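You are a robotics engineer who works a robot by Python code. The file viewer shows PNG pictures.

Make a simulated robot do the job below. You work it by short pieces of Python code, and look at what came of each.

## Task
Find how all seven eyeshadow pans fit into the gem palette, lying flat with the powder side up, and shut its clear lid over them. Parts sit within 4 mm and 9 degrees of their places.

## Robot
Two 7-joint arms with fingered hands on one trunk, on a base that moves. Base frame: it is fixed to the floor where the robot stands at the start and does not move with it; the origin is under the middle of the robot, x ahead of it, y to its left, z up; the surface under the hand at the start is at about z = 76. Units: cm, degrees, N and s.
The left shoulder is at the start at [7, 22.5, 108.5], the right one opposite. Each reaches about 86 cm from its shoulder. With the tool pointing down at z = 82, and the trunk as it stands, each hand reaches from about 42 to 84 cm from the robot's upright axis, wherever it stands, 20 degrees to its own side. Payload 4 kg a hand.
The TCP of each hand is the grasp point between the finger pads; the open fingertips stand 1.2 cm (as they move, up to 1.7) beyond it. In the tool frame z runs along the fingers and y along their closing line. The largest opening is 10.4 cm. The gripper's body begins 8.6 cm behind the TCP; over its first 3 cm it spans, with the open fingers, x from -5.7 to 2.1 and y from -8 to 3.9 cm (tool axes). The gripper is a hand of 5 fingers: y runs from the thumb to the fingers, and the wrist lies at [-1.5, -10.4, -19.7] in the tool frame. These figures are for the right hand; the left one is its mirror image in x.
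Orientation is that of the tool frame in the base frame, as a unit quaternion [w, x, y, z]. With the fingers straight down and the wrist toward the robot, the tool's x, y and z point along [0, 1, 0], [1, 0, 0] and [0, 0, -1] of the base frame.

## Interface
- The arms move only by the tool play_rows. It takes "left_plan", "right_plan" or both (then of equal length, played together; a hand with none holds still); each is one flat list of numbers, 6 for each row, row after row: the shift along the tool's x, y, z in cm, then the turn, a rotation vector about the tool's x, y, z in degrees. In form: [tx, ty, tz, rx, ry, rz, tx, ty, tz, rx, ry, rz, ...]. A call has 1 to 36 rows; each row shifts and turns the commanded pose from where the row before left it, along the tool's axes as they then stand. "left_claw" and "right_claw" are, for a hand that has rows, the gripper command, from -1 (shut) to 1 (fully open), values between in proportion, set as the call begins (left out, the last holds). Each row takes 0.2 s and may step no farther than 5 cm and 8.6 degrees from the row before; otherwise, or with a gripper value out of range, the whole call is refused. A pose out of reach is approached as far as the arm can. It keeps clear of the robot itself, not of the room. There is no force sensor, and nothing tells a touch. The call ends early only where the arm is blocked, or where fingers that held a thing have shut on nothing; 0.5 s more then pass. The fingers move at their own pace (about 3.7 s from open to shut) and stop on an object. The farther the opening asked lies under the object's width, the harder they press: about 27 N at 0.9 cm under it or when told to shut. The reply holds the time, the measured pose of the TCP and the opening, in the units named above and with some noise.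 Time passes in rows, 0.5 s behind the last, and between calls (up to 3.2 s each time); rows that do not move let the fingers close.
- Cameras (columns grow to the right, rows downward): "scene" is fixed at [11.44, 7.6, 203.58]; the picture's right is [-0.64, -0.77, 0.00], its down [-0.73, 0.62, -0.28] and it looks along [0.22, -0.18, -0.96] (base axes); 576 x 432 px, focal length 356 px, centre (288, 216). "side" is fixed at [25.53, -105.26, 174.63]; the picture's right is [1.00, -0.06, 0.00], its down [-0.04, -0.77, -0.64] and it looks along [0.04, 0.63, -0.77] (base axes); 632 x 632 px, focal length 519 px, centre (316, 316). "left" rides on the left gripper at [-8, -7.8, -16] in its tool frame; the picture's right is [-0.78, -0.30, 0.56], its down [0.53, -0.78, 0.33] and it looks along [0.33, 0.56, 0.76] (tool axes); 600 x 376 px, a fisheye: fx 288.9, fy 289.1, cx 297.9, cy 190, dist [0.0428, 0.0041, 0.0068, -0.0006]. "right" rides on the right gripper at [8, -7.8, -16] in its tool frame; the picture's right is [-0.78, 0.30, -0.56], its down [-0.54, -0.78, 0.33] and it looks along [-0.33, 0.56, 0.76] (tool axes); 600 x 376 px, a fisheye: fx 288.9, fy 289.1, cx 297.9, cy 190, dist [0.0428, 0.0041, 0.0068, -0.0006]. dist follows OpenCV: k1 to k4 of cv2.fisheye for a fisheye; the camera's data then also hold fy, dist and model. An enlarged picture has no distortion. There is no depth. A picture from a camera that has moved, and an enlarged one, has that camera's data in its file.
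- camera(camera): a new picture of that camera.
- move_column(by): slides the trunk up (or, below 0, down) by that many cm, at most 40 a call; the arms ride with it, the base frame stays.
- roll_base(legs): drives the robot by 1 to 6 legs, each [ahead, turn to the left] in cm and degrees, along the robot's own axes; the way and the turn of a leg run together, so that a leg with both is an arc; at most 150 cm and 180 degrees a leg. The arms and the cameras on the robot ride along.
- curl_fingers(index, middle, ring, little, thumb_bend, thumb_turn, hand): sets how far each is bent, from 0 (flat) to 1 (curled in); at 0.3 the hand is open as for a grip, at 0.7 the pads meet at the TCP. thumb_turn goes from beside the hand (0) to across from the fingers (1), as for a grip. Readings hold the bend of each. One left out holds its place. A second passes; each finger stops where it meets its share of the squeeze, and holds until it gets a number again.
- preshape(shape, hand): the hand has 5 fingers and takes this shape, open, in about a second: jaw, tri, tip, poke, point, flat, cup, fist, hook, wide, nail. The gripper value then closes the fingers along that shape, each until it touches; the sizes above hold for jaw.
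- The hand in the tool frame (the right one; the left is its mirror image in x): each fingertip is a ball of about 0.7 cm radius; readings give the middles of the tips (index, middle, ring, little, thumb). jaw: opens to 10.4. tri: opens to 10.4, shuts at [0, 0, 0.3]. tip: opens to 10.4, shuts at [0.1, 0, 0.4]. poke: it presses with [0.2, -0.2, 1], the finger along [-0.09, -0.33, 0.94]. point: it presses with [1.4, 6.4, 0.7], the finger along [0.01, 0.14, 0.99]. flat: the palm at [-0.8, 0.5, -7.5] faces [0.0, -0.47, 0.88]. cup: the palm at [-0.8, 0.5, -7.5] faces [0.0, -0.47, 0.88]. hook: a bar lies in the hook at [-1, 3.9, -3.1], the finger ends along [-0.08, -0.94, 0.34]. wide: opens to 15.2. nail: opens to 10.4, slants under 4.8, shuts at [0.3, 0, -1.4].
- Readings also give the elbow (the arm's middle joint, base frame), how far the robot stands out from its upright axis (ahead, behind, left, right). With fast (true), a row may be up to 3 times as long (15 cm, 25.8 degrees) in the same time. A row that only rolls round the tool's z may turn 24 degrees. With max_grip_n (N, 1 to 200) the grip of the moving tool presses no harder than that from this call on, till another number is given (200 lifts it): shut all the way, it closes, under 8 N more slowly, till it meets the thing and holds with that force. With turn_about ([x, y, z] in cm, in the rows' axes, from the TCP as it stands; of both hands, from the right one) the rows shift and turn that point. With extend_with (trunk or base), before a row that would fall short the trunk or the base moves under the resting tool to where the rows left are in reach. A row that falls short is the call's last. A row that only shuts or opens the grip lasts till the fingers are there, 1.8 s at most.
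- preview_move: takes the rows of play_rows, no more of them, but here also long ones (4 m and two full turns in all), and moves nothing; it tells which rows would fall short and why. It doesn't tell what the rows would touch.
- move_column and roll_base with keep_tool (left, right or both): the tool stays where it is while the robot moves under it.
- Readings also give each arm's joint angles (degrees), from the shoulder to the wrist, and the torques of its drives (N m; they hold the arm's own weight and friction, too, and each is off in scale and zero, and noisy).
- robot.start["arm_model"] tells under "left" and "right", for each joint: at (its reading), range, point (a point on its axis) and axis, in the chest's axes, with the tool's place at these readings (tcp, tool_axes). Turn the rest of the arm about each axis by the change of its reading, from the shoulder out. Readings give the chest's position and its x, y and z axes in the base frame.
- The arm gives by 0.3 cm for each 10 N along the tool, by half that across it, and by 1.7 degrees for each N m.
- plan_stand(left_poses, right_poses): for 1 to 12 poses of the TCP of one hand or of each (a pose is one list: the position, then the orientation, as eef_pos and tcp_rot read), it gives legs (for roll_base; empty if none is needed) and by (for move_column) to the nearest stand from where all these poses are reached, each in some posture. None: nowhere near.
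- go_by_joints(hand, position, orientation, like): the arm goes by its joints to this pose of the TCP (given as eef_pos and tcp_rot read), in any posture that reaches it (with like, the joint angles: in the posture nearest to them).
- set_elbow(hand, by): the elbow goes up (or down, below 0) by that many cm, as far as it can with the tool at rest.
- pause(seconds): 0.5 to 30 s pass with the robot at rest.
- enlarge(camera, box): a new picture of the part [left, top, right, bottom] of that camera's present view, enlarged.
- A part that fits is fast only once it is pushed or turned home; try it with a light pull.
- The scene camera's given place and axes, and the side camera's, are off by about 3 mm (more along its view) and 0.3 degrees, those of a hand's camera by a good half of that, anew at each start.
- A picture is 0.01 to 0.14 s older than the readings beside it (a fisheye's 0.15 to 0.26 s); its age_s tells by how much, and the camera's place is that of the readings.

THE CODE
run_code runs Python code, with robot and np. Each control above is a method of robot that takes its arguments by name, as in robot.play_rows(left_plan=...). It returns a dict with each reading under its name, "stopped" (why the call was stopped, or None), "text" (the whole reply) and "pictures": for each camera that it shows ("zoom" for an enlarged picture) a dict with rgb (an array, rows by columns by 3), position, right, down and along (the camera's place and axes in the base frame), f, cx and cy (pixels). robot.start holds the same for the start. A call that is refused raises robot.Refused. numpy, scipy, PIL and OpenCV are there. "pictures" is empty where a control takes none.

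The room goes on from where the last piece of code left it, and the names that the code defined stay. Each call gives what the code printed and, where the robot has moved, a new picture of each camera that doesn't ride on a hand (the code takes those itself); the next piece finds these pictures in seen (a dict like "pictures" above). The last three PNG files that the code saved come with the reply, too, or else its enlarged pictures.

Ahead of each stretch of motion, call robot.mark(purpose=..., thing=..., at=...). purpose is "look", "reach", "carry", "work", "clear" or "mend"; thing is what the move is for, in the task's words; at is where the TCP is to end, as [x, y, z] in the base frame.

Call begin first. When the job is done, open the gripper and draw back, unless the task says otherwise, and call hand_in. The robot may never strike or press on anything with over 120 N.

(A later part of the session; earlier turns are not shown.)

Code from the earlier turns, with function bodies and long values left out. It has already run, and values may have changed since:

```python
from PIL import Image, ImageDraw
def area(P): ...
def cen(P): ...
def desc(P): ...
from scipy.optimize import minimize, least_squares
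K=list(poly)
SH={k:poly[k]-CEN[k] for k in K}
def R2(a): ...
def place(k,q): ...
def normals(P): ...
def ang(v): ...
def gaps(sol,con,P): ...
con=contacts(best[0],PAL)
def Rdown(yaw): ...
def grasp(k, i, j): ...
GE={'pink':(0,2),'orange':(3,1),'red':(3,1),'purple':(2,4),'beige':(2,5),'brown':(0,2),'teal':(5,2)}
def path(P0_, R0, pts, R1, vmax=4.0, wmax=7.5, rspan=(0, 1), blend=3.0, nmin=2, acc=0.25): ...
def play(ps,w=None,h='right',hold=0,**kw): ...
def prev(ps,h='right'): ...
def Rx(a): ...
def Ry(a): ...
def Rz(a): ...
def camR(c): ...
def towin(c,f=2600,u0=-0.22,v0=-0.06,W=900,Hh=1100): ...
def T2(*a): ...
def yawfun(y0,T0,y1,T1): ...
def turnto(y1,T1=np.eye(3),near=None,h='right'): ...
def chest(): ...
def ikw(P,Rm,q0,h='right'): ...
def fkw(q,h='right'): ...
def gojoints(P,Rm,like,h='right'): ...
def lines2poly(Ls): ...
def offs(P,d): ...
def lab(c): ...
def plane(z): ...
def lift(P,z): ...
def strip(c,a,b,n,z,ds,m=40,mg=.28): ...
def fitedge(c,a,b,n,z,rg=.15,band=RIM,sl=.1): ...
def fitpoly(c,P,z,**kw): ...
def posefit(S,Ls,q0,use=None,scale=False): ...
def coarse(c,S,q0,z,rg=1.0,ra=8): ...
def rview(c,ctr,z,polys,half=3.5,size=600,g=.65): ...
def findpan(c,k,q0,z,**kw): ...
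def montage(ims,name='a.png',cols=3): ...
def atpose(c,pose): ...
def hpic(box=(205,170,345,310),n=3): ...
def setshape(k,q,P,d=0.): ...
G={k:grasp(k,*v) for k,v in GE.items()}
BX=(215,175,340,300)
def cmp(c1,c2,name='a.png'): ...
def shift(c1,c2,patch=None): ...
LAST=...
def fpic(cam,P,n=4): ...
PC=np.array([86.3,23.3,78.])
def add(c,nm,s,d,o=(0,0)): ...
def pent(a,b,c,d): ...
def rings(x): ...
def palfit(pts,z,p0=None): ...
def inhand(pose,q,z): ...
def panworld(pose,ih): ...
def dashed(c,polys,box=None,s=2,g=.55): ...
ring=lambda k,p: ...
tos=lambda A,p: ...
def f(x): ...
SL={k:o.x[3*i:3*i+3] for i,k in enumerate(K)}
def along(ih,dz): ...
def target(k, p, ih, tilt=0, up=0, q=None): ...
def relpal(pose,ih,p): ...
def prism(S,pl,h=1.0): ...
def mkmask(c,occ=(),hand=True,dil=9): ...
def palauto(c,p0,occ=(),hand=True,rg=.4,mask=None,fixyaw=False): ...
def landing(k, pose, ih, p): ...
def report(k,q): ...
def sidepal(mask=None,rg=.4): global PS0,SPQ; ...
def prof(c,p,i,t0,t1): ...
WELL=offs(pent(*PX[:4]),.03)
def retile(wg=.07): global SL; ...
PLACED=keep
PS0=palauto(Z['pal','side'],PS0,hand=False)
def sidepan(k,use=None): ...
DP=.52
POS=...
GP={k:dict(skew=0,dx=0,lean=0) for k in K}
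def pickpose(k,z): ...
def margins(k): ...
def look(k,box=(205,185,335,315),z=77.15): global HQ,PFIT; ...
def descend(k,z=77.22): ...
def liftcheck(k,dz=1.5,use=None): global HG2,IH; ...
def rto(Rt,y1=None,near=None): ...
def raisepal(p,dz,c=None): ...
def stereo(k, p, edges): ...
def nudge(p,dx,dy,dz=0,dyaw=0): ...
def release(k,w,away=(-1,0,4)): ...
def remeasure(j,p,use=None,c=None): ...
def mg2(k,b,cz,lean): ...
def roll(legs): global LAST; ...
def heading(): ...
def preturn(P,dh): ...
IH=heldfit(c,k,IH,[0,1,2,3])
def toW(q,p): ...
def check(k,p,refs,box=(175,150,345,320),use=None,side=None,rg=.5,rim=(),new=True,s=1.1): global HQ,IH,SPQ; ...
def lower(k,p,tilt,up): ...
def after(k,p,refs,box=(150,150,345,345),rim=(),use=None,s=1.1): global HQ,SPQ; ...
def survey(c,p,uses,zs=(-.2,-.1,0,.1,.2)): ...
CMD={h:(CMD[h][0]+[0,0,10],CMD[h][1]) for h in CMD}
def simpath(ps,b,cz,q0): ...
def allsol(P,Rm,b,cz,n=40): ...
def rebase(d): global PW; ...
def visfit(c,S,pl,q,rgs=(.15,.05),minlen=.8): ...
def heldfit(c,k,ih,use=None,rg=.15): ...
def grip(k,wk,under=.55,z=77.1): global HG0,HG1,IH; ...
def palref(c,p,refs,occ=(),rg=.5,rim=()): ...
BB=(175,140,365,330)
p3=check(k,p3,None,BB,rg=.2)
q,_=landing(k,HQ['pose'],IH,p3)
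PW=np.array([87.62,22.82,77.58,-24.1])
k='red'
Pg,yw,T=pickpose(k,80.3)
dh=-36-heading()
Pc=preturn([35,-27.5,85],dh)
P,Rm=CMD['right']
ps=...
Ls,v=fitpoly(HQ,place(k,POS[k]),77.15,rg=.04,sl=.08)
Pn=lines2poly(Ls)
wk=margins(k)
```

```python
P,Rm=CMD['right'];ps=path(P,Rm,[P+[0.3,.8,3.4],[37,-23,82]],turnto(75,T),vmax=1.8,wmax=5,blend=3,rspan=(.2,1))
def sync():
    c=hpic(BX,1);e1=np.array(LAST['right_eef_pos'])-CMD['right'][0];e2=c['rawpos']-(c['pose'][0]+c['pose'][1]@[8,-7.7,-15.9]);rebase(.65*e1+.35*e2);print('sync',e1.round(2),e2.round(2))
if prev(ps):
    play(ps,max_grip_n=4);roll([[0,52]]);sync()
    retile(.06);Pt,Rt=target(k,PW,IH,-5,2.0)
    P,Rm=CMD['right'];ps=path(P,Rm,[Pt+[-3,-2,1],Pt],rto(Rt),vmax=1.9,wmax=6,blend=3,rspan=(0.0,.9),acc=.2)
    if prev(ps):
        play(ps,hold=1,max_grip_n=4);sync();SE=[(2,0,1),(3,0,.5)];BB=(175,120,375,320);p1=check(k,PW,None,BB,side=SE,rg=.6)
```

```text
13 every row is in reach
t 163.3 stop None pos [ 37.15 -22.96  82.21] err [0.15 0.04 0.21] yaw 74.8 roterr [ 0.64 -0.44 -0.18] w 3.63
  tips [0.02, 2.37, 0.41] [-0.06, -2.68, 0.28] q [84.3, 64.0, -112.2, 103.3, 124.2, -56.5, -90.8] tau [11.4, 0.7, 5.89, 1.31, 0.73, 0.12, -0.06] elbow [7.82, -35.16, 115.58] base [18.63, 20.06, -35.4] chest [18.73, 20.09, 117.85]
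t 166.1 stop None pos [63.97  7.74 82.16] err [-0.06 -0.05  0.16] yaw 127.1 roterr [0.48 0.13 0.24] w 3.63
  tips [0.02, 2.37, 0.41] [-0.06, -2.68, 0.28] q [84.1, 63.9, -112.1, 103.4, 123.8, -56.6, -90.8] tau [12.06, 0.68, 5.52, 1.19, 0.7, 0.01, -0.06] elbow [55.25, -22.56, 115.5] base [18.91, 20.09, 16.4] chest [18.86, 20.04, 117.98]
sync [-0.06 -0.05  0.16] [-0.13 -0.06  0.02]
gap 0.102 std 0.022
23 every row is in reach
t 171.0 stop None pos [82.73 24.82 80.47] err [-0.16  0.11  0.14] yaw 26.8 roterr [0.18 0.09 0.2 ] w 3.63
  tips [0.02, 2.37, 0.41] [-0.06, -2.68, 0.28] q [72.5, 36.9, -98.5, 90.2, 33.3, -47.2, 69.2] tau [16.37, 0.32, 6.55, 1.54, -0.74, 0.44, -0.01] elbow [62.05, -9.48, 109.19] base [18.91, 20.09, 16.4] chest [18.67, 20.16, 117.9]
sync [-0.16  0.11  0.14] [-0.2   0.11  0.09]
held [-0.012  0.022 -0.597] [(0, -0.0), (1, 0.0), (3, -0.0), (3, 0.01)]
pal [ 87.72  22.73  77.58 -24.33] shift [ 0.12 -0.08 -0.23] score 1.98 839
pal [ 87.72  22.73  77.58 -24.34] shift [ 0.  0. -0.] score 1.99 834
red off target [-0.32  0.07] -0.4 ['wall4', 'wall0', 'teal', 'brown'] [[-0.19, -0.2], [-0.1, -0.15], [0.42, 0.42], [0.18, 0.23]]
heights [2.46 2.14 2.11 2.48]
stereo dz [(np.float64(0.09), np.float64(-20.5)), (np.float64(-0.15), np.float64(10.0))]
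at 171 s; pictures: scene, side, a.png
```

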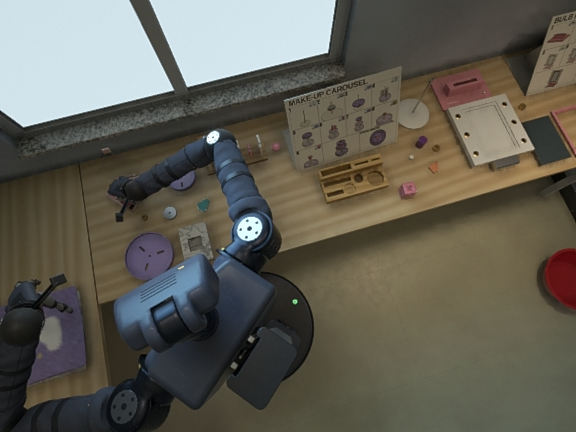

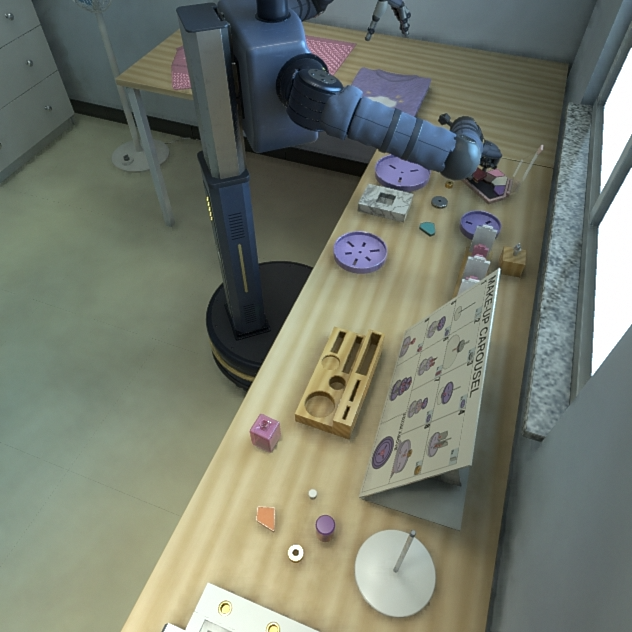

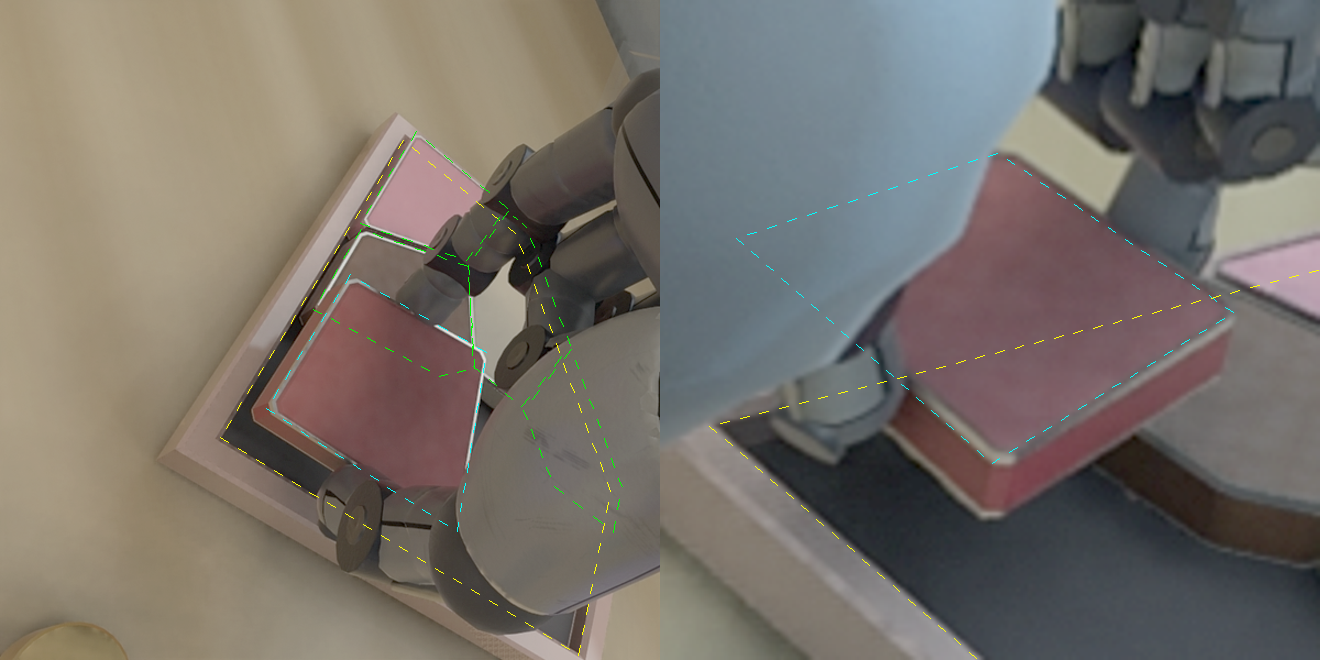

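```python
p1=check(k,raisepal(p1,.06),None,BB,side=SE,rg=.1,new=False)
def settarget(k,want):
    cs=[c for c in con if k in (c[0],c[2])];nm=[(c[2] if c[0]==k else c[0]) or 'wall%d'%c[3] for c in cs]
    sel=[(c,want[n]) for c,n in zip(cs,nm) if n in want]
    o=least_squares(lambda x:(gaps({**SL,**PLACED,k:x},[c for c,_ in sel],WELL)-np.array([w for _,w in sel])[:,None]).ravel(),SL[k]);SL[k]=o.x;report(k,o.x)
settarget(k,{'wall4':.03,'wall0':.0,'brown':.08})
BB=(190,150,360,320)
lower(k,p1,-5,1.05)
p2=check(k,p1,None,BB,side=SE,rg=.3)
q,_=landing(k,HQ['pose'],IH,p2)
if np.linalg.norm(q[:2]-SL[k][:2])<.25:
    lower(k,p2,-5,.68);p3=check(k,p2,None,BB,side=SE,rg=.3)
```

```text
held [-0.001  0.002 -0.039] [(0, -0.0), (1, 0.0), (3, -0.0), (3, 0.01)]
pal [ 87.69  22.73  77.64 -24.35] shift [ 0.01 -0.01 -0.01] score 1.98 837
pal [ 87.69  22.73  77.64 -24.35] shift [-0. -0.  0.] score 1.98 826
red off target [-0.29  0.08] -0.4 ['wall4', 'wall0', 'teal', 'brown'] [[-0.17, -0.19], [-0.07, -0.12], [0.4, 0.4], [0.15, 0.21]]
heights [2.4  2.08 2.05 2.42]
stereo dz [(np.float64(0.05), np.float64(-20.5)), (np.float64(-0.22), np.float64(10.0))]
red off target [0. 0.] 0.0 ['wall4', 'wall0', 'teal', 'brown'] [[0.02, 0.04], [0.01, 0.01], [0.14, 0.18], [0.09, 0.1]]
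to [82.9  24.67 79.44]
t 172.5 stop None pos [82.91 24.78 79.51] err [0.01 0.11 0.07] yaw 27.4 roterr [ 0.19 -0.08  0.16] w 3.63
  tips [0.02, 2.37, 0.41] [-0.06, -2.68, 0.28] q [71.5, 36.7, -98.6, 88.9, 32.6, -45.6, 68.8] tau [17.11, 0.4, 6.26, 1.58, -0.68, 0.36, 0.0] elbow [62.22, -9.32, 108.83] base [18.91, 20.09, 16.4] chest [18.67, 20.17, 117.9]
held [-0.    -0.002 -0.03 ] [(0, -0.0), (1, 0.0), (3, -0.0), (3, 0.01)]
pal [ 87.54  22.68  77.64 -24.26] shift [-0.15 -0.05  0.09] score 2.02 831
pal [ 87.54  22.68  77.64 -24.26] shift [ 0. -0.  0.] score 2.05 859
red off target [0.11 0.11] -0.1 ['wall4', 'wall0', 'teal', 'brown'] [[0.01, 0.03], [0.18, 0.17], [0.11, 0.15], [-0.07, -0.05]]
heights [1.39 1.06 1.03 1.41]
stereo dz [(np.float64(-0.02), np.float64(-20.8)), (np.float64(-0.03), np.float64(9.5))]
to [82.75 24.61 79.07]
t 173.2 stop None pos [82.72 24.79 79.1 ] err [-0.03  0.18  0.03] yaw 27.4 roterr [ 0.19 -0.08  0.04] w 3.63
  tips [0.02, 2.37, 0.41] [-0.06, -2.68, 0.28] q [71.0, 36.6, -98.5, 89.0, 31.9, -45.6, 69.2] tau [16.3, 0.91, 6.43, 1.78, -0.75, 0.38, 0.02] elbow [62.18, -9.31, 108.64] base [18.91, 20.09, 16.4] chest [18.67, 20.16, 117.9]
held [-0.002  0.001  0.023] [(0, -0.0), (1, 0.01), (3, -0.0), (3, 0.01)]
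pal [ 87.51  22.58  77.64 -24.13] shift [-0.04 -0.11  0.13] score 1.99 791
pal [ 87.51  22.58  77.64 -24.15] shift [-0.    0.   -0.03] score 2.03 754
red off target [-0.01  0.12] -0.1 ['wall4', 'wall0', 'teal', 'brown'] [[-0.07, -0.06], [0.1, 0.09], [0.22, 0.25], [-0.01, 0.01]]
heights [1.02 0.69 0.66 1.04]
stereo dz [(np.float64(-0.08), np.float64(-21.0)), (np.float64(0.02), np.float64(9.3))]
at 173 s; pictures: scene, side, a.png
```

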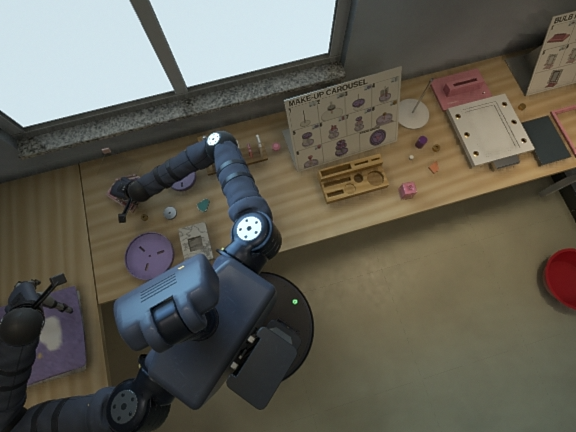

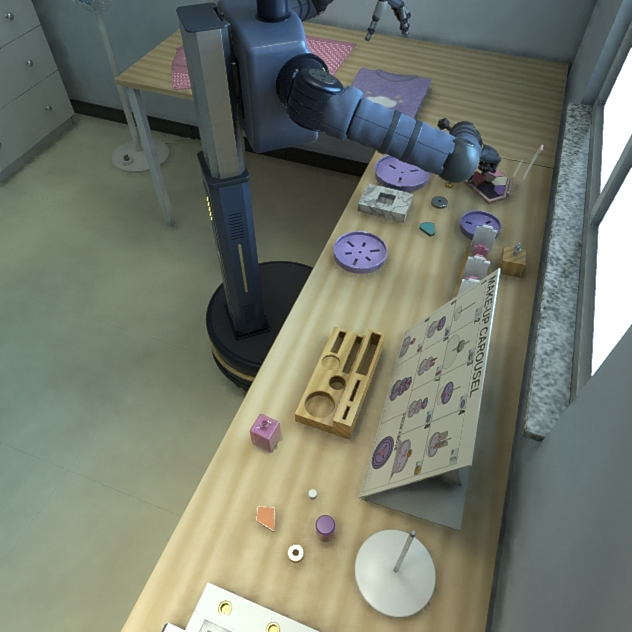

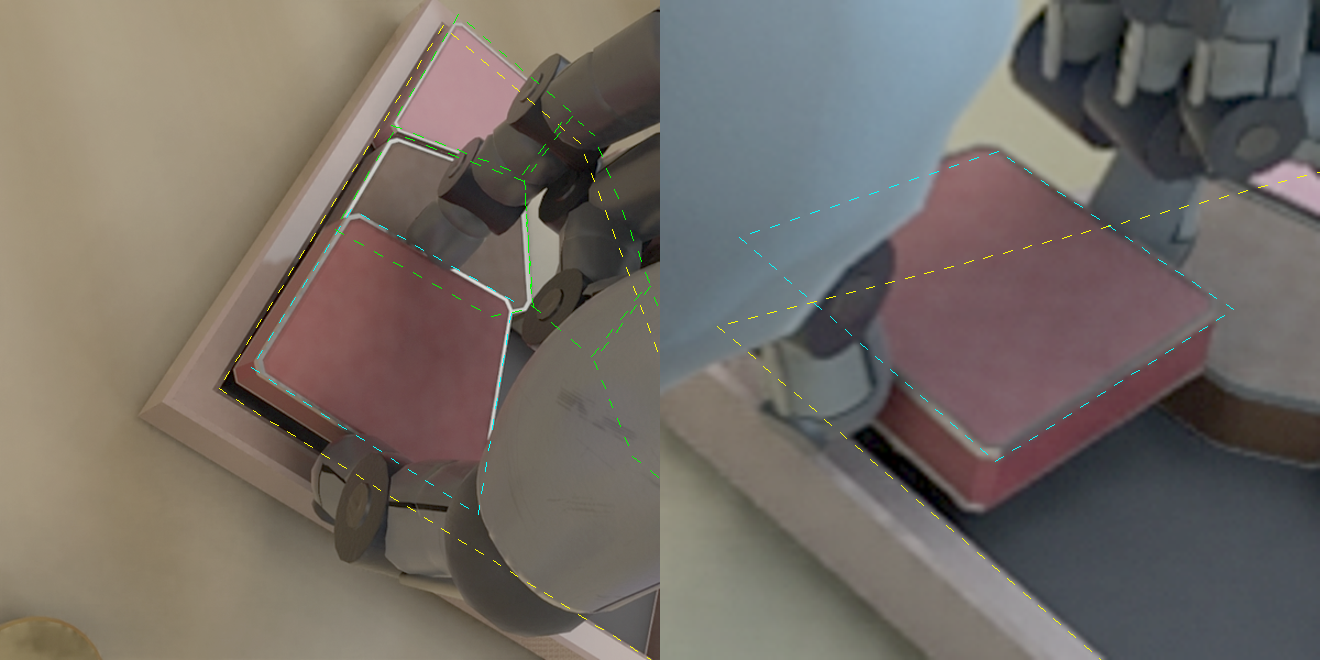

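```python
p3=raisepal(p3,-.07);nudge(p3,.06,-.13,-.05);p3=check(k,p3,None,BB,side=SE,rg=.25)
q,_=landing(k,HQ['pose'],IH,p3)
if np.linalg.norm(q[:2]-SL[k][:2])<.075:
    release(k,4.4,(-1,-1.5,4));p4=after(k,p3,None,(170,130,390,350))
```

```text
t 173.7 stop None pos [82.75 24.68 79.06] err [-0.    0.21  0.04] yaw 27.4 roterr [ 0.19 -0.08  0.04] w 3.63
  tips [0.02, 2.37, 0.41] [-0.06, -2.68, 0.28] q [71.0, 36.8, -98.5, 89.0, 31.9, -45.5, 69.2] tau [16.3, 0.85, 6.31, 1.77, -0.69, 0.46, -0.06] elbow [62.07, -9.21, 108.4] base [18.91, 20.09, 16.4] chest [18.67, 20.17, 117.9]
held [-0.    -0.002 -0.022] [(0, -0.0), (1, 0.0), (3, -0.0), (3, 0.01)]
pal [ 87.6   22.46  77.57 -24.11] shift [ 0.04 -0.11  0.04] score 2.05 824
pal [ 87.6   22.46  77.57 -24.14] shift [-0.    0.   -0.03] score 2.07 767
red off target [-0.08  0.06] -0.1 ['wall4', 'wall0', 'teal', 'brown'] [[-0.08, -0.07], [0.01, 0.0], [0.25, 0.28], [0.08, 0.1]]
heights [1.04 0.71 0.68 1.06]
stereo dz [(np.float64(0.07), np.float64(-21.0)), (np.float64(-0.01), np.float64(9.3))]
at 174 s; pictures: scene, side, a.png
```

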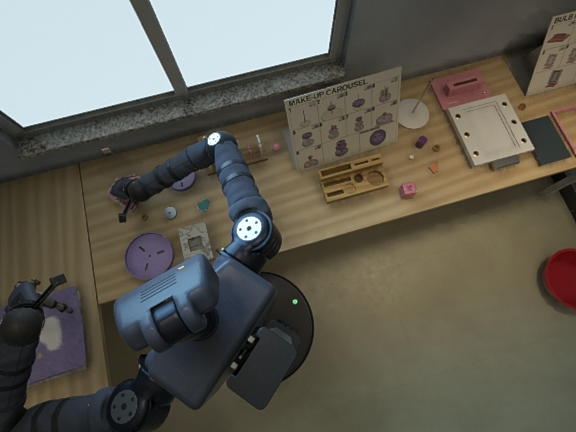

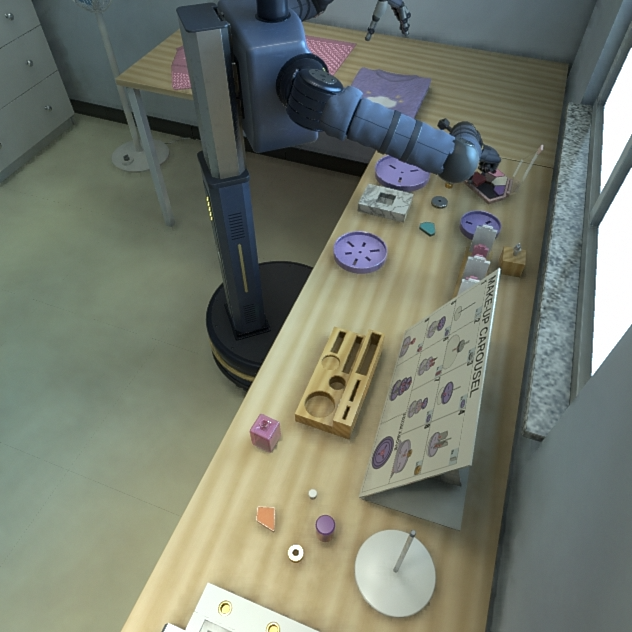

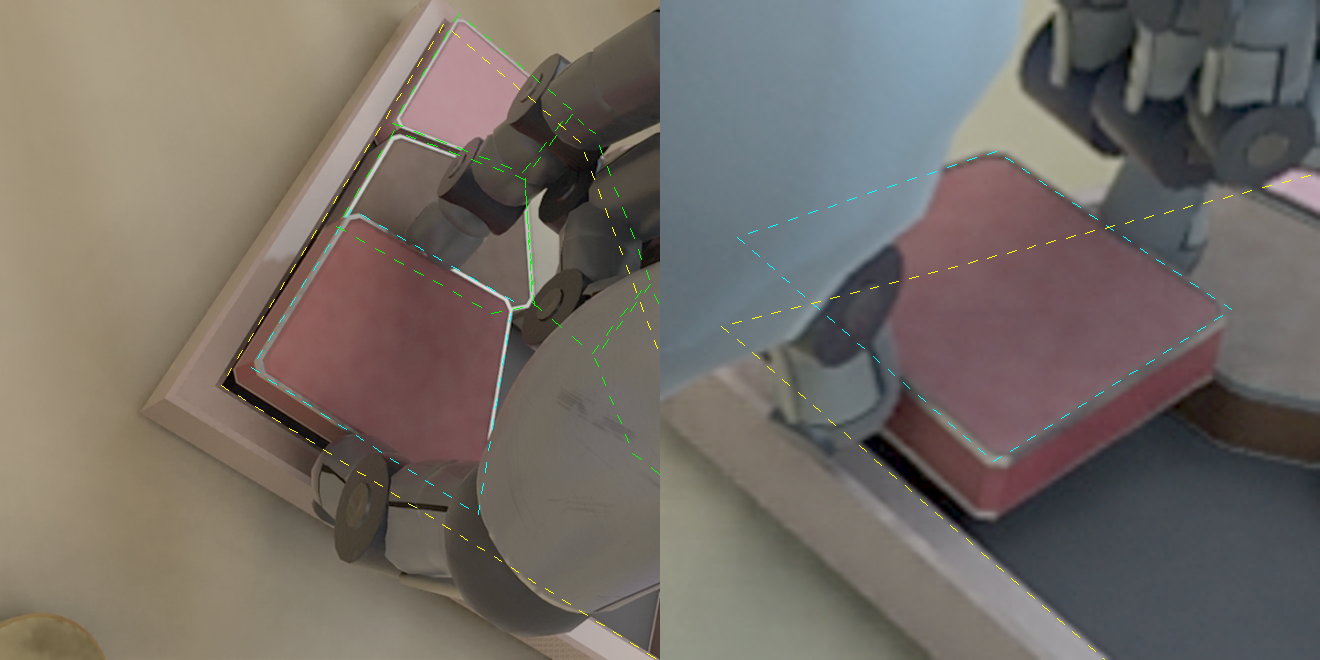

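```python
p3=raisepal(p3,.06);release(k,4.4,(0,-3,4));p4=after(k,p3,None,(150,110,380,340))
```

```text
t 176.7 stop None pos [82.8  21.64 83.01] err [ 0.05  0.17 -0.01] yaw 27.4 roterr [ 0.19 -0.08  0.04] w 4.35
  tips [0.05, 2.95, 0.45] [0.04, -2.97, 0.31] q [75.3, 43.3, -98.6, 95.6, 36.6, -46.7, 65.9] tau [16.36, 0.59, 6.64, 1.43, -0.57, 0.29, -0.06] elbow [61.4, -12.71, 111.27] base [18.91, 20.09, 16.4] chest [18.76, 20.16, 117.94]
pal [ 87.59  22.57  77.63 -24.04] shift [0.03 0.09 0.1 ] score 2.13 896
pal [ 87.59  22.57  77.63 -24.03] shift [-0.   -0.    0.01] score 2.13 901
red [ 82.77  24.3  277.36] res 0.022 q [3.5 3.3 3.4 3.4] area 18.72 [3.77 5.24 4.32 4.13] [102.8  84.1  80.   93.1]
red off target [ 0.23 -0.08] 0.4 ['wall4', 'wall0', 'teal', 'brown'] [[0.22, 0.27], [0.09, 0.12], [-0.11, -0.04], [0.04, 0.03]]
at 177 s; pictures: scene, side, a.png
```

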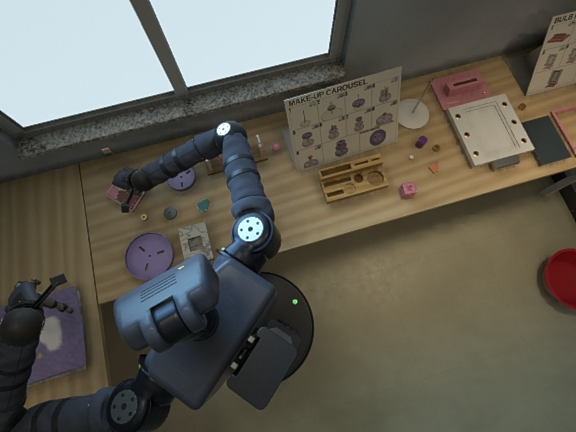

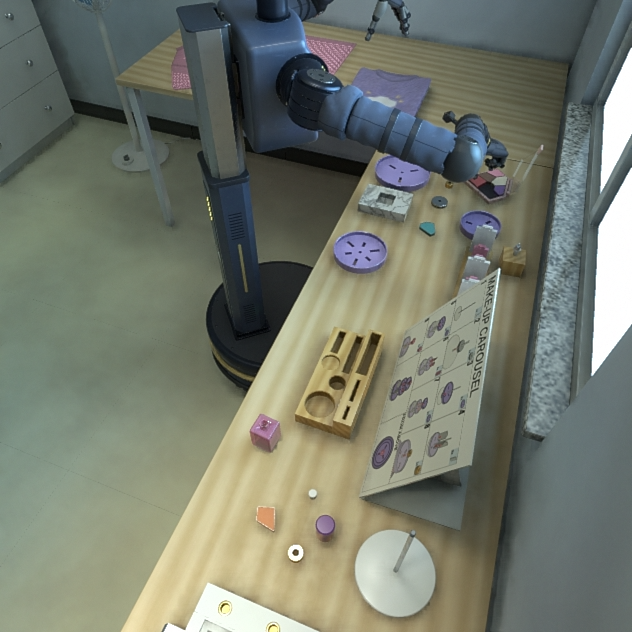

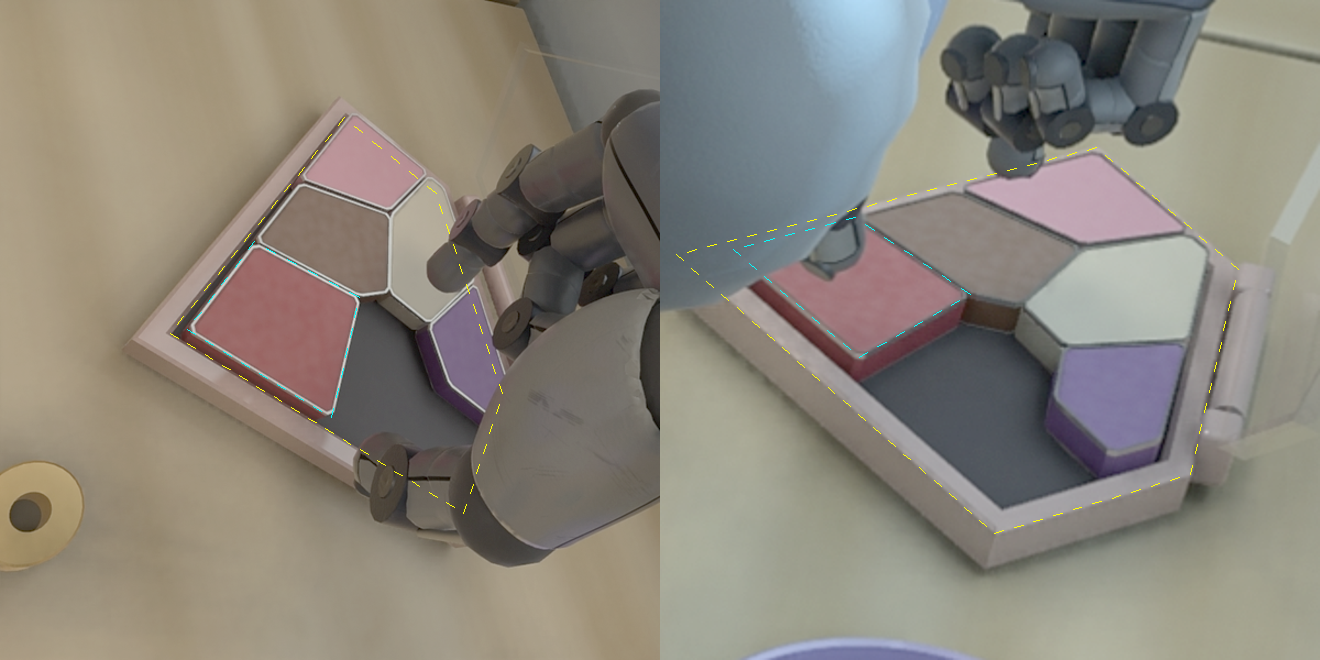

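```python
def refit(p,names,c=None):
    c=c or HQ
    for j in names:
        q,res=visfit(c,SH[j],p[2]+1-DP,toW(PLACED[j],p),(.1,.05));ql=np.r_[R2(-p[3])@(q[:2]-p[:2]),q[2]-p[3]];print(j,(ql-PLACED[j]).round(2),res);PLACED[j]=ql
refit(p4,['pink','brown','purple'])
from scipy.optimize import linprog
def room(pl):
    free=[k for k in K if k not in pl];cs=[c for c in con if c[0] in free or c[2] in free];x0=np.concatenate([SL[k] for k in free])
    f=lambda x:gaps({**pl,**{k:x[3*i:3*i+3] for i,k in enumerate(free)}},cs,WELL).ravel()
    f0=f(x0);J=np.array([(f(x0+1e-3*e)-f0)/1e-3 for e in np.eye(len(x0))]).T
    o=linprog(np.r_[np.zeros(len(x0)),-1],A_ub=np.c_[-J,np.ones(len(f0))],b_ub=f0,bounds=(None,None));return round(o.x[-1],3)
n_=normals(WELL);sh=lambda k,v:PLACED[k]+np.r_[v,0]
print(room(PLACED),room({**PLACED,'red':sh('red',n_[4]*.22)}),room({**PLACED,'red':sh('red',n_[4]*.22),'purple':sh('purple',n_[2]*.12)}),room({**PLACED,'red':sh('red',n_[4]*.22),'purple':sh('purple',n_[2]*.12),'brown':sh('brown',n_[4]*.12)}))
for j in PLACED: report(j,PLACED[j])
Image.new('RGB',(8,8)).save('a.png')
```

```text
pink [-0.01 -0.01 -0.37] [(0, 0.01), (1, -0.02), (2, -0.0), (3, -0.03)]
brown [ 0.04  0.01 -0.16] [(0, 0.01), (1, 0.01), (2, 0.01), (3, 0.01), (4, 0.01)]
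purple [-0.03 -0.   -2.27] [(0, 0.0), (2, 0.01), (3, 0.0), (4, 0.01)]
0.005 0.025 0.064 0.066
pink off target [0.01 0.04] -0.3 ['beige', 'brown', 'wall3', 'wall4'] [[0.1, 0.14], [0.13, 0.15], [0.02, 0.02], [0.05, 0.02]]
beige off target [-0.06  0.07] -0.2 ['brown', 'teal', 'purple', 'wall2', 'wall3', 'pink'] [[-0.03, -0.08], [0.16, 0.13], [0.07, 0.18], [0.13, 0.1], [0.1, 0.1], [0.1, 0.14]]
purple off target [-0.11  0.04] -2.6 ['beige', 'wall1', 'wall2', 'teal', 'orange'] [[0.07, 0.18], [0.27, 0.2], [0.26, 0.07], [0.11, 0.05], [-0.03, 0.11]]
brown off target [ 0.13 -0.06] -0.0 ['beige', 'pink', 'wall4', 'red', 'teal'] [[-0.03, -0.08], [0.13, 0.15], [0.17, 0.17], [0.08, 0.06], [0.12, 0.07]]
red off target [ 0.23 -0.08] 0.4 ['wall4', 'wall0', 'teal', 'brown'] [[0.22, 0.27], [0.09, 0.12], [-0.11, -0.04], [0.08, 0.06]]
at 177 s; pictures: a.png
```

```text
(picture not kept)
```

```python
p=p4.copy();TI,TT=np.array([.24,.51,.37]),np.array([.02,-.63,.2])
Ar=place('red',toW(PLACED['red'],p));nr=normals(Ar)[2];cr=cen(Ar);er=cr+nr*((Ar[2]-cr)@nr)
Rp=Rdown(ang(Ar[3]-Ar[2])-9)@Rx(-8)@Ry(-12);print((Rp@TI).round(2),(Rp@TT).round(2),ang(Rp@(TI-TT)),ang(Ar[3]-Ar[2]))
zb=p[2]-DP+.83;mid=Rp@(TI+TT)/2
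S0=np.r_[er+nr*1.35,zb]-mid;S1=np.r_[er+nr*(.66-.24),zb]-mid
robot.mark(purpose='work',thing='red eyeshadow pan',at=[float(x) for x in S1])
P,Rm=CMD['right'];ps=path(P,Rm,[S0+[0,0,2.2],S0],Rp,vmax=.6,rspan=(0,.55),blend=1.2)
if prev(ps):
    play(ps,w=0,hold=1,max_grip_n=4)
    HQ=hpic((170,130,380,340));pn=palref(HQ,p,None,(),.3);d=np.r_[(pn-p)[:2],0]
    SPQ=fpic('side',PC,2);montage([dashed(HQ,[lift(place('red',toW(PLACED['red'],pn)),pn[2]+1-DP),ring('it',pn)],None,1.),dashed(SPQ,[],(200,190,440,430),2.5)])
```

```text
[ 0.44  0.39 -0.34] [-0.53 -0.28 -0.29] 34.51594058033531 34.69104000580723
13 every row is in reach
t 180.0 stop None pos [84.79 21.45 78.35] err [-0.08  0.17  0.1 ] yaw 25.8 roterr [ 0.49 -0.01  0.13] w 0.0
  tips [0.22, 0.39, 0.48] [-0.05, -0.65, 0.33] q [71.2, 35.3, -101.6, 88.0, 22.6, -53.9, 71.8] tau [15.94, 0.66, 5.65, 1.17, -0.78, 0.09, -0.01] elbow [62.14, -8.63, 108.48] base [18.91, 20.09, 16.4] chest [18.74, 20.18, 117.94]
pal [ 87.54  22.58  77.63 -24.15] shift [-0.04  0.02 -0.12] score 2.12 879
pal [ 87.54  22.58  77.63 -24.15] shift [0. 0. 0.] score 2.13 884
at 180 s; pictures: scene, side, a.png
```

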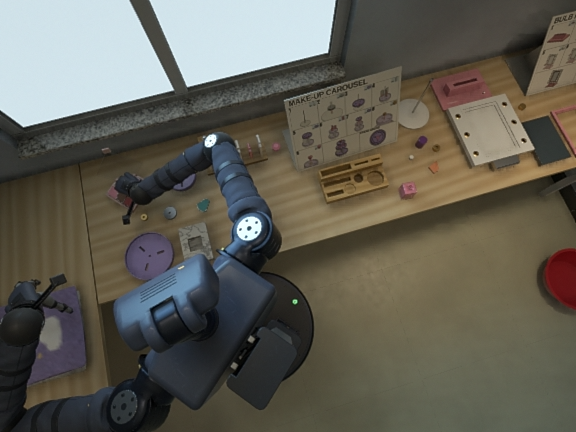

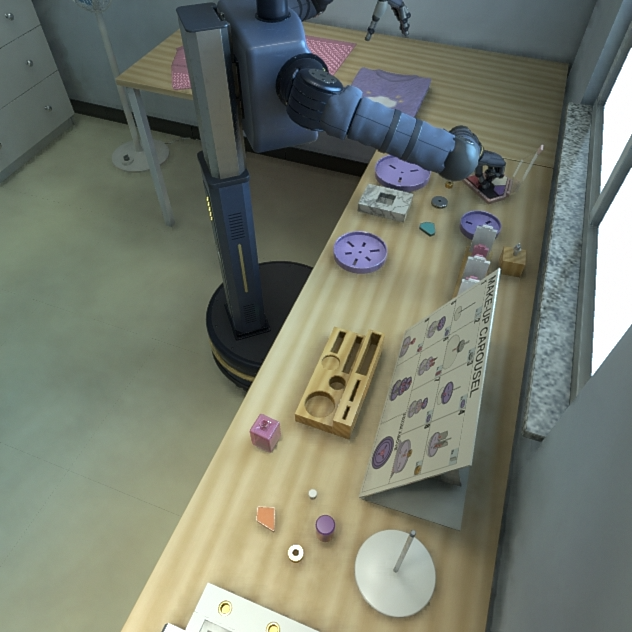

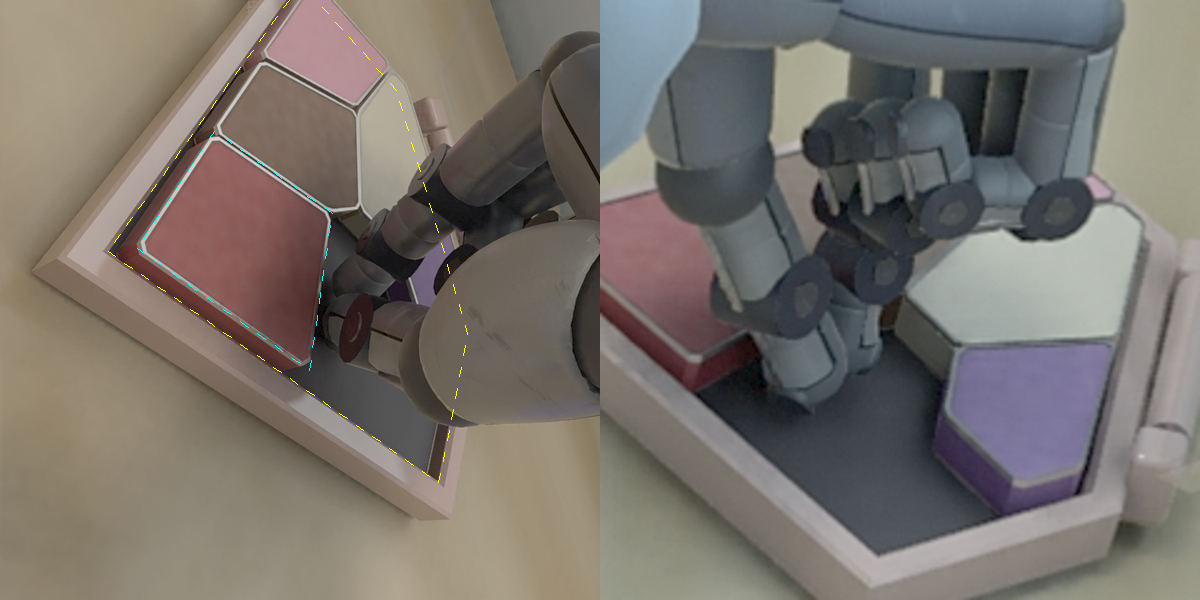

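```python
def relook(p,names,box=(170,130,380,340)):
    global HQ,SPQ
    HQ=hpic(box);p=palref(HQ,p,None,(),.3)
    for j in names:
        q=coarse(HQ,SH[j],toW(PLACED[j],p),p[2]+1-DP,.4,2) if j!='purple' else toW(PLACED[j],p)
        q,res=visfit(HQ,SH[j],p[2]+1-DP,q,(.1,.05));ql=np.r_[R2(-p[3])@(q[:2]-p[:2]),q[2]-p[3]];print(j,'moved',(ql-PLACED[j]).round(2),res);PLACED[j]=ql;report(j,ql)
    SPQ=fpic('side',PC,2);montage([dashed(HQ,[lift(place(j,toW(PLACED[j],p)),p[2]+1-DP) for j in names]+[ring('it',p)],None,1.),dashed(SPQ,[ring('ot',PS0)],(200,190,450,440),2.4)]);return p
S1=S1+d+[0,0,-.05]
play(path(*CMD['right'],[S1],Rp,vmax=.25),hold=1);p=relook(pn,['red'])
```

```text
t 181.7 stop None pos [84.4  22.16 78.36] err [0.11 0.11 0.16] yaw 25.8 roterr [ 0.49 -0.01  0.13] w 0.0
  tips [0.16, 0.45, 0.39] [-0.05, -0.65, 0.33] q [70.9, 34.6, -101.3, 88.5, 22.2, -55.2, 72.3] tau [16.46, -0.31, 5.71, 1.57, -0.75, 0.29, 0.0] elbow [62.35, -8.18, 108.41] base [18.91, 20.09, 16.4] chest [18.74, 20.17, 117.94]
pal [ 87.46  22.68  77.63 -24.11] shift [-0.08  0.09  0.04] score 2.10 855
pal [ 87.46  22.68  77.63 -24.12] shift [ 0.  0. -0.] score 2.10 862
red moved [-0.3   0.11 -0.86] [(0, -0.02), (1, -0.05), (2, -0.03), (3, -0.02)]
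red off target [-0.07  0.03] -0.4 ['wall4', 'wall0', 'teal', 'brown'] [[-0.04, -0.04], [0.01, -0.03], [0.23, 0.24], [0.13, 0.17]]
at 182 s; pictures: scene, side, a.png
```

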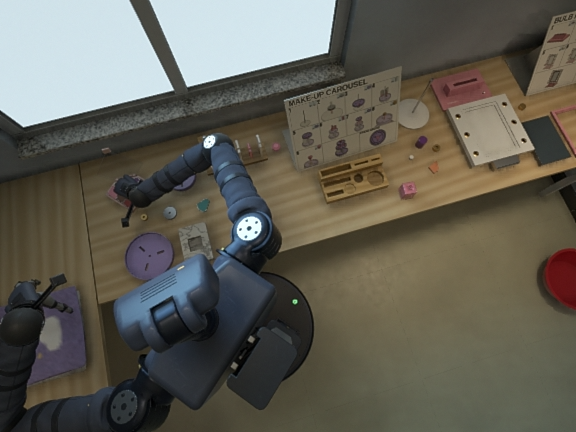

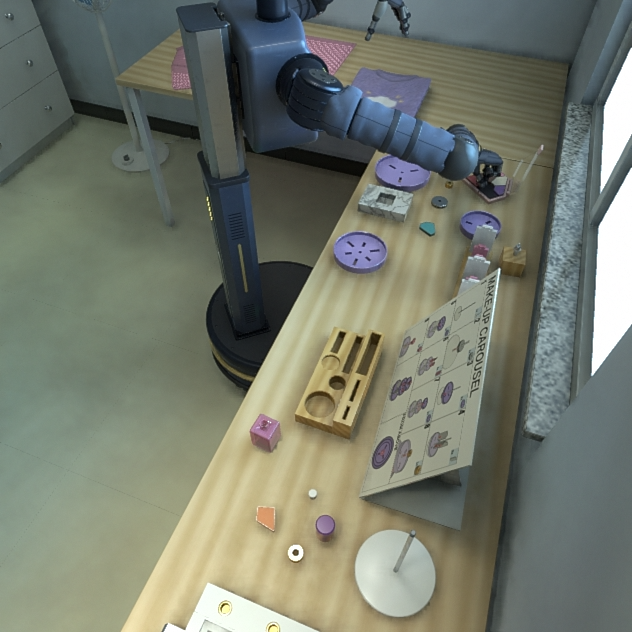

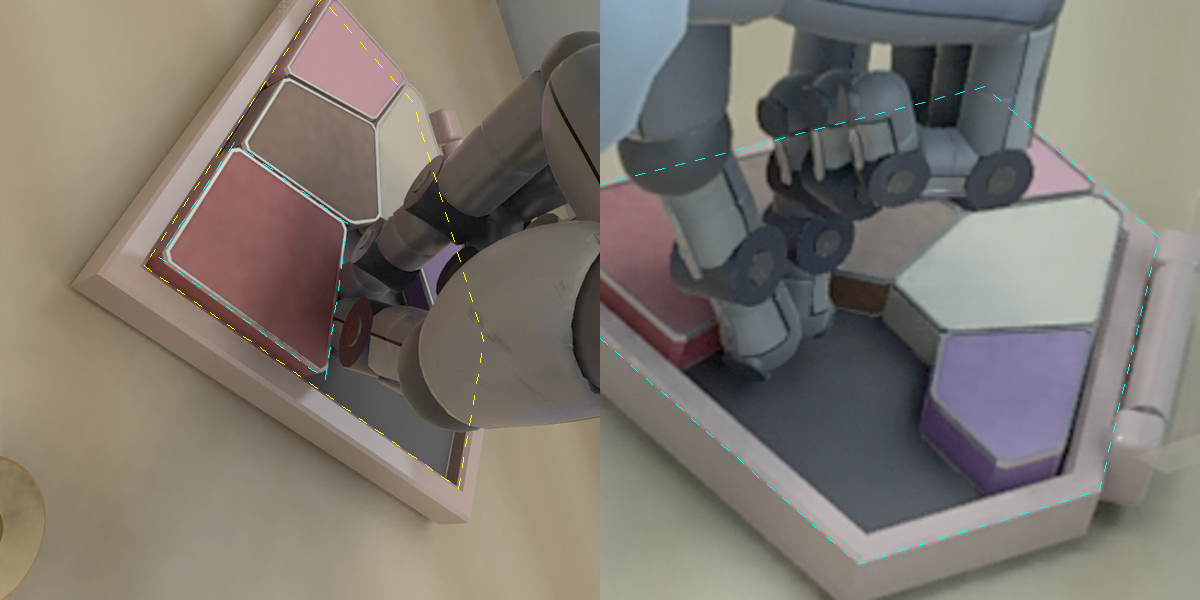

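```python
Ap=place('purple',toW(PLACED['purple'],pn));n4=normals(Ap)[4];e4=Ap[0]+(Ap[4]-Ap[0])/np.linalg.norm(Ap[4]-Ap[0])*.6
ti=Rp@np.array([.18,.45,.4]);dirp=np.array([np.cos(np.radians(-38)),np.sin(np.radians(-38))])
E1=np.r_[e4+n4*.72+dirp*.24,zb-.05]-ti;E0=E1-np.r_[dirp*1.0,0];print(E0,E1)
robot.mark(purpose='work',thing='purple eyeshadow pan',at=[float(x) for x in E1])
ps=path(*CMD['right'],[E0,E1],Rp,vmax=.45,blend=.5,acc=.35);ps+=[ps[-1]]
play(ps)
robot.mark(purpose='clear',thing='purple eyeshadow pan',at=[83.5,17.5,83])
P,Rm=CMD['right'];play(path(P,Rm,[P+np.r_[-dirp*.5,.2],P+np.r_[-dirp*.7,2.5],[83.8,17,83.2]],turnto(30,Rx(-3)),vmax=1.2,blend=1,rspan=(.4,1)),hold=1)
p=relook(pn,['red','brown','beige','purple'],(130,80,370,320));print(room(PLACED))
```

```text
[85.16054172 20.19435539 78.25188333] [85.94855248 19.57869391 78.25188333]
t 184.4 stop None pos [86.05 19.68 78.29] err [0.1  0.1  0.04] yaw 25.7 roterr [ 0.43 -0.12  0.07] w 0.0
  tips [0.24, 0.5, 0.42] [-0.16, -0.66, 0.23] q [71.0, 37.4, -100.9, 87.2, 23.1, -51.6, 69.8] tau [16.84, 0.36, 5.79, 1.21, -0.83, 0.06, 0.02] elbow [61.95, -10.02, 108.85] base [18.91, 20.09, 16.4] chest [18.76, 20.18, 117.94]
t 186.7 stop None pos [83.82 17.26 83.24] err [0.02 0.26 0.04] yaw 30.2 roterr [ 0.59 -0.2   0.21] w 0.0
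  tips [0.34, 0.47, 0.36] [-0.06, -0.7, 0.3] q [78.0, 48.5, -101.1, 94.1, 46.3, -40.6, 54.7] tau [15.6, 0.43, 6.47, 0.8, -0.56, 0.44, 0.0] elbow [60.59, -15.52, 112.69] base [18.91, 20.09, 16.4] chest [18.87, 20.05, 117.98]
pal [ 87.55  22.47  77.63 -24.12] shift [ 0.01 -0.11  0.03] score 1.82 1165
pal [ 87.55  22.47  77.63 -24.12] shift [ 0. -0.  0.] score 1.82 1154
red moved [ 0.04 -0.    0.1 ] [(0, 0.0), (1, -0.03), (2, -0.0), (3, -0.02)]
red off target [-0.03  0.03] -0.3 ['wall4', 'wall0', 'teal', 'brown'] [[-0.01, -0.01], [0.03, -0.0], [0.19, 0.21], [0.11, 0.14]]
brown moved [-0.07 -0.04  0.3 ] [(0, -0.01), (1, -0.01), (2, -0.01), (3, -0.01), (4, -0.01)]
brown off target [ 0.06 -0.09] 0.3 ['beige', 'pink', 'wall4', 'red', 'teal'] [[0.03, -0.03], [0.18, 0.22], [0.15, 0.16], [0.03, 0.08], [0.08, 0.04]]
beige moved [-0.04 -0.1   2.42] [(0, -0.01), (1, -0.03), (2, 0.01), (3, 0.0), (4, -0.04), (5, 0.02)]
beige off target [-0.1  -0.03] 2.2 ['brown', 'teal', 'purple', 'wall2', 'wall3', 'pink'] [[-0.01, 0.06], [0.03, 0.09], [-0.1, 0.15], [0.11, 0.25], [0.22, 0.25], [0.05, 0.22]]
purple moved [0.1  0.01 2.05] [(0, -0.0), (2, 0.01), (3, 0.0), (4, 0.01)]
purple off target [-0.01  0.06] -0.6 ['beige', 'wall1', 'wall2', 'teal', 'orange'] [[-0.04, 0.09], [0.15, 0.12], [0.1, 0.06], [0.17, 0.18], [0.13, 0.18]]
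0.059
at 187 s; pictures: scene, side, a.png
```

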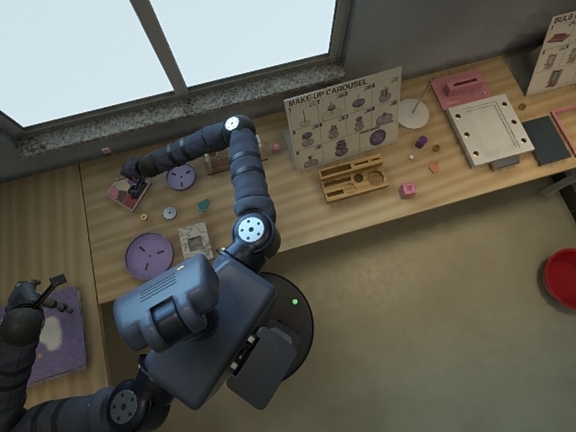

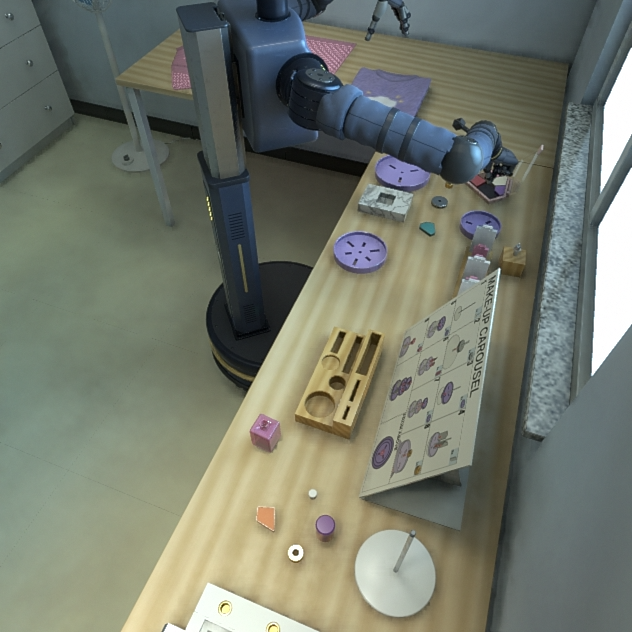

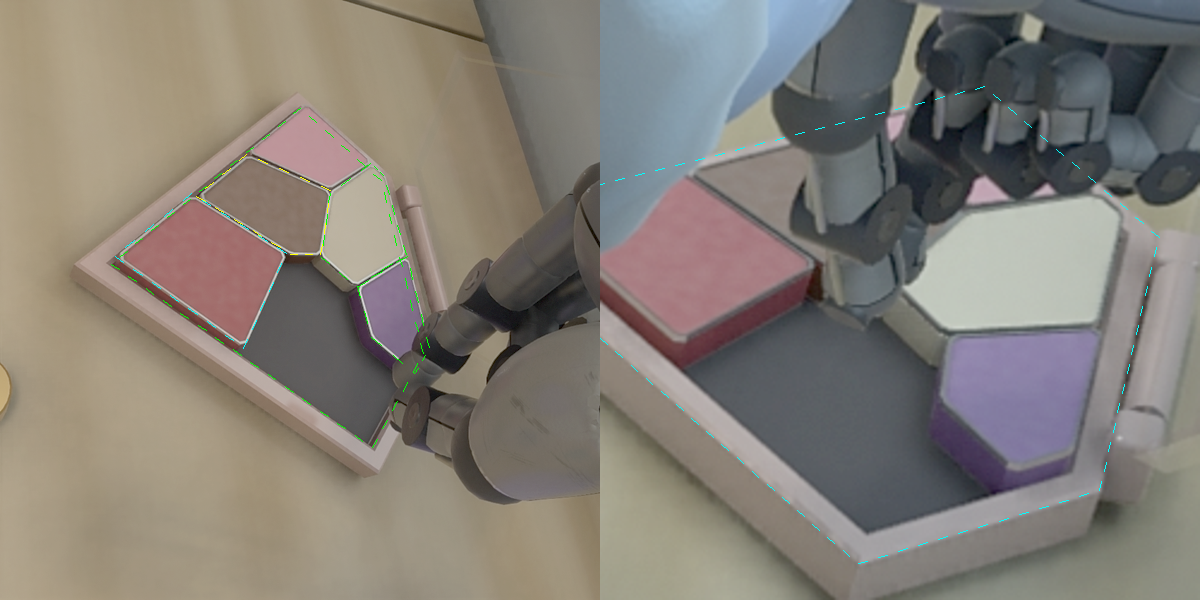

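```python
import inspect
a=robot.camera(camera='scene')['pictures']['scene'];b=robot.camera(camera='side')['pictures']['side']
from PIL import Image
Image.fromarray(a['rgb']).resize((1152,864)).save('a.png');Image.fromarray(b['rgb']).resize((948,948)).save('b.png')
```

```text
at 187 s; pictures: a.png, b.png
```

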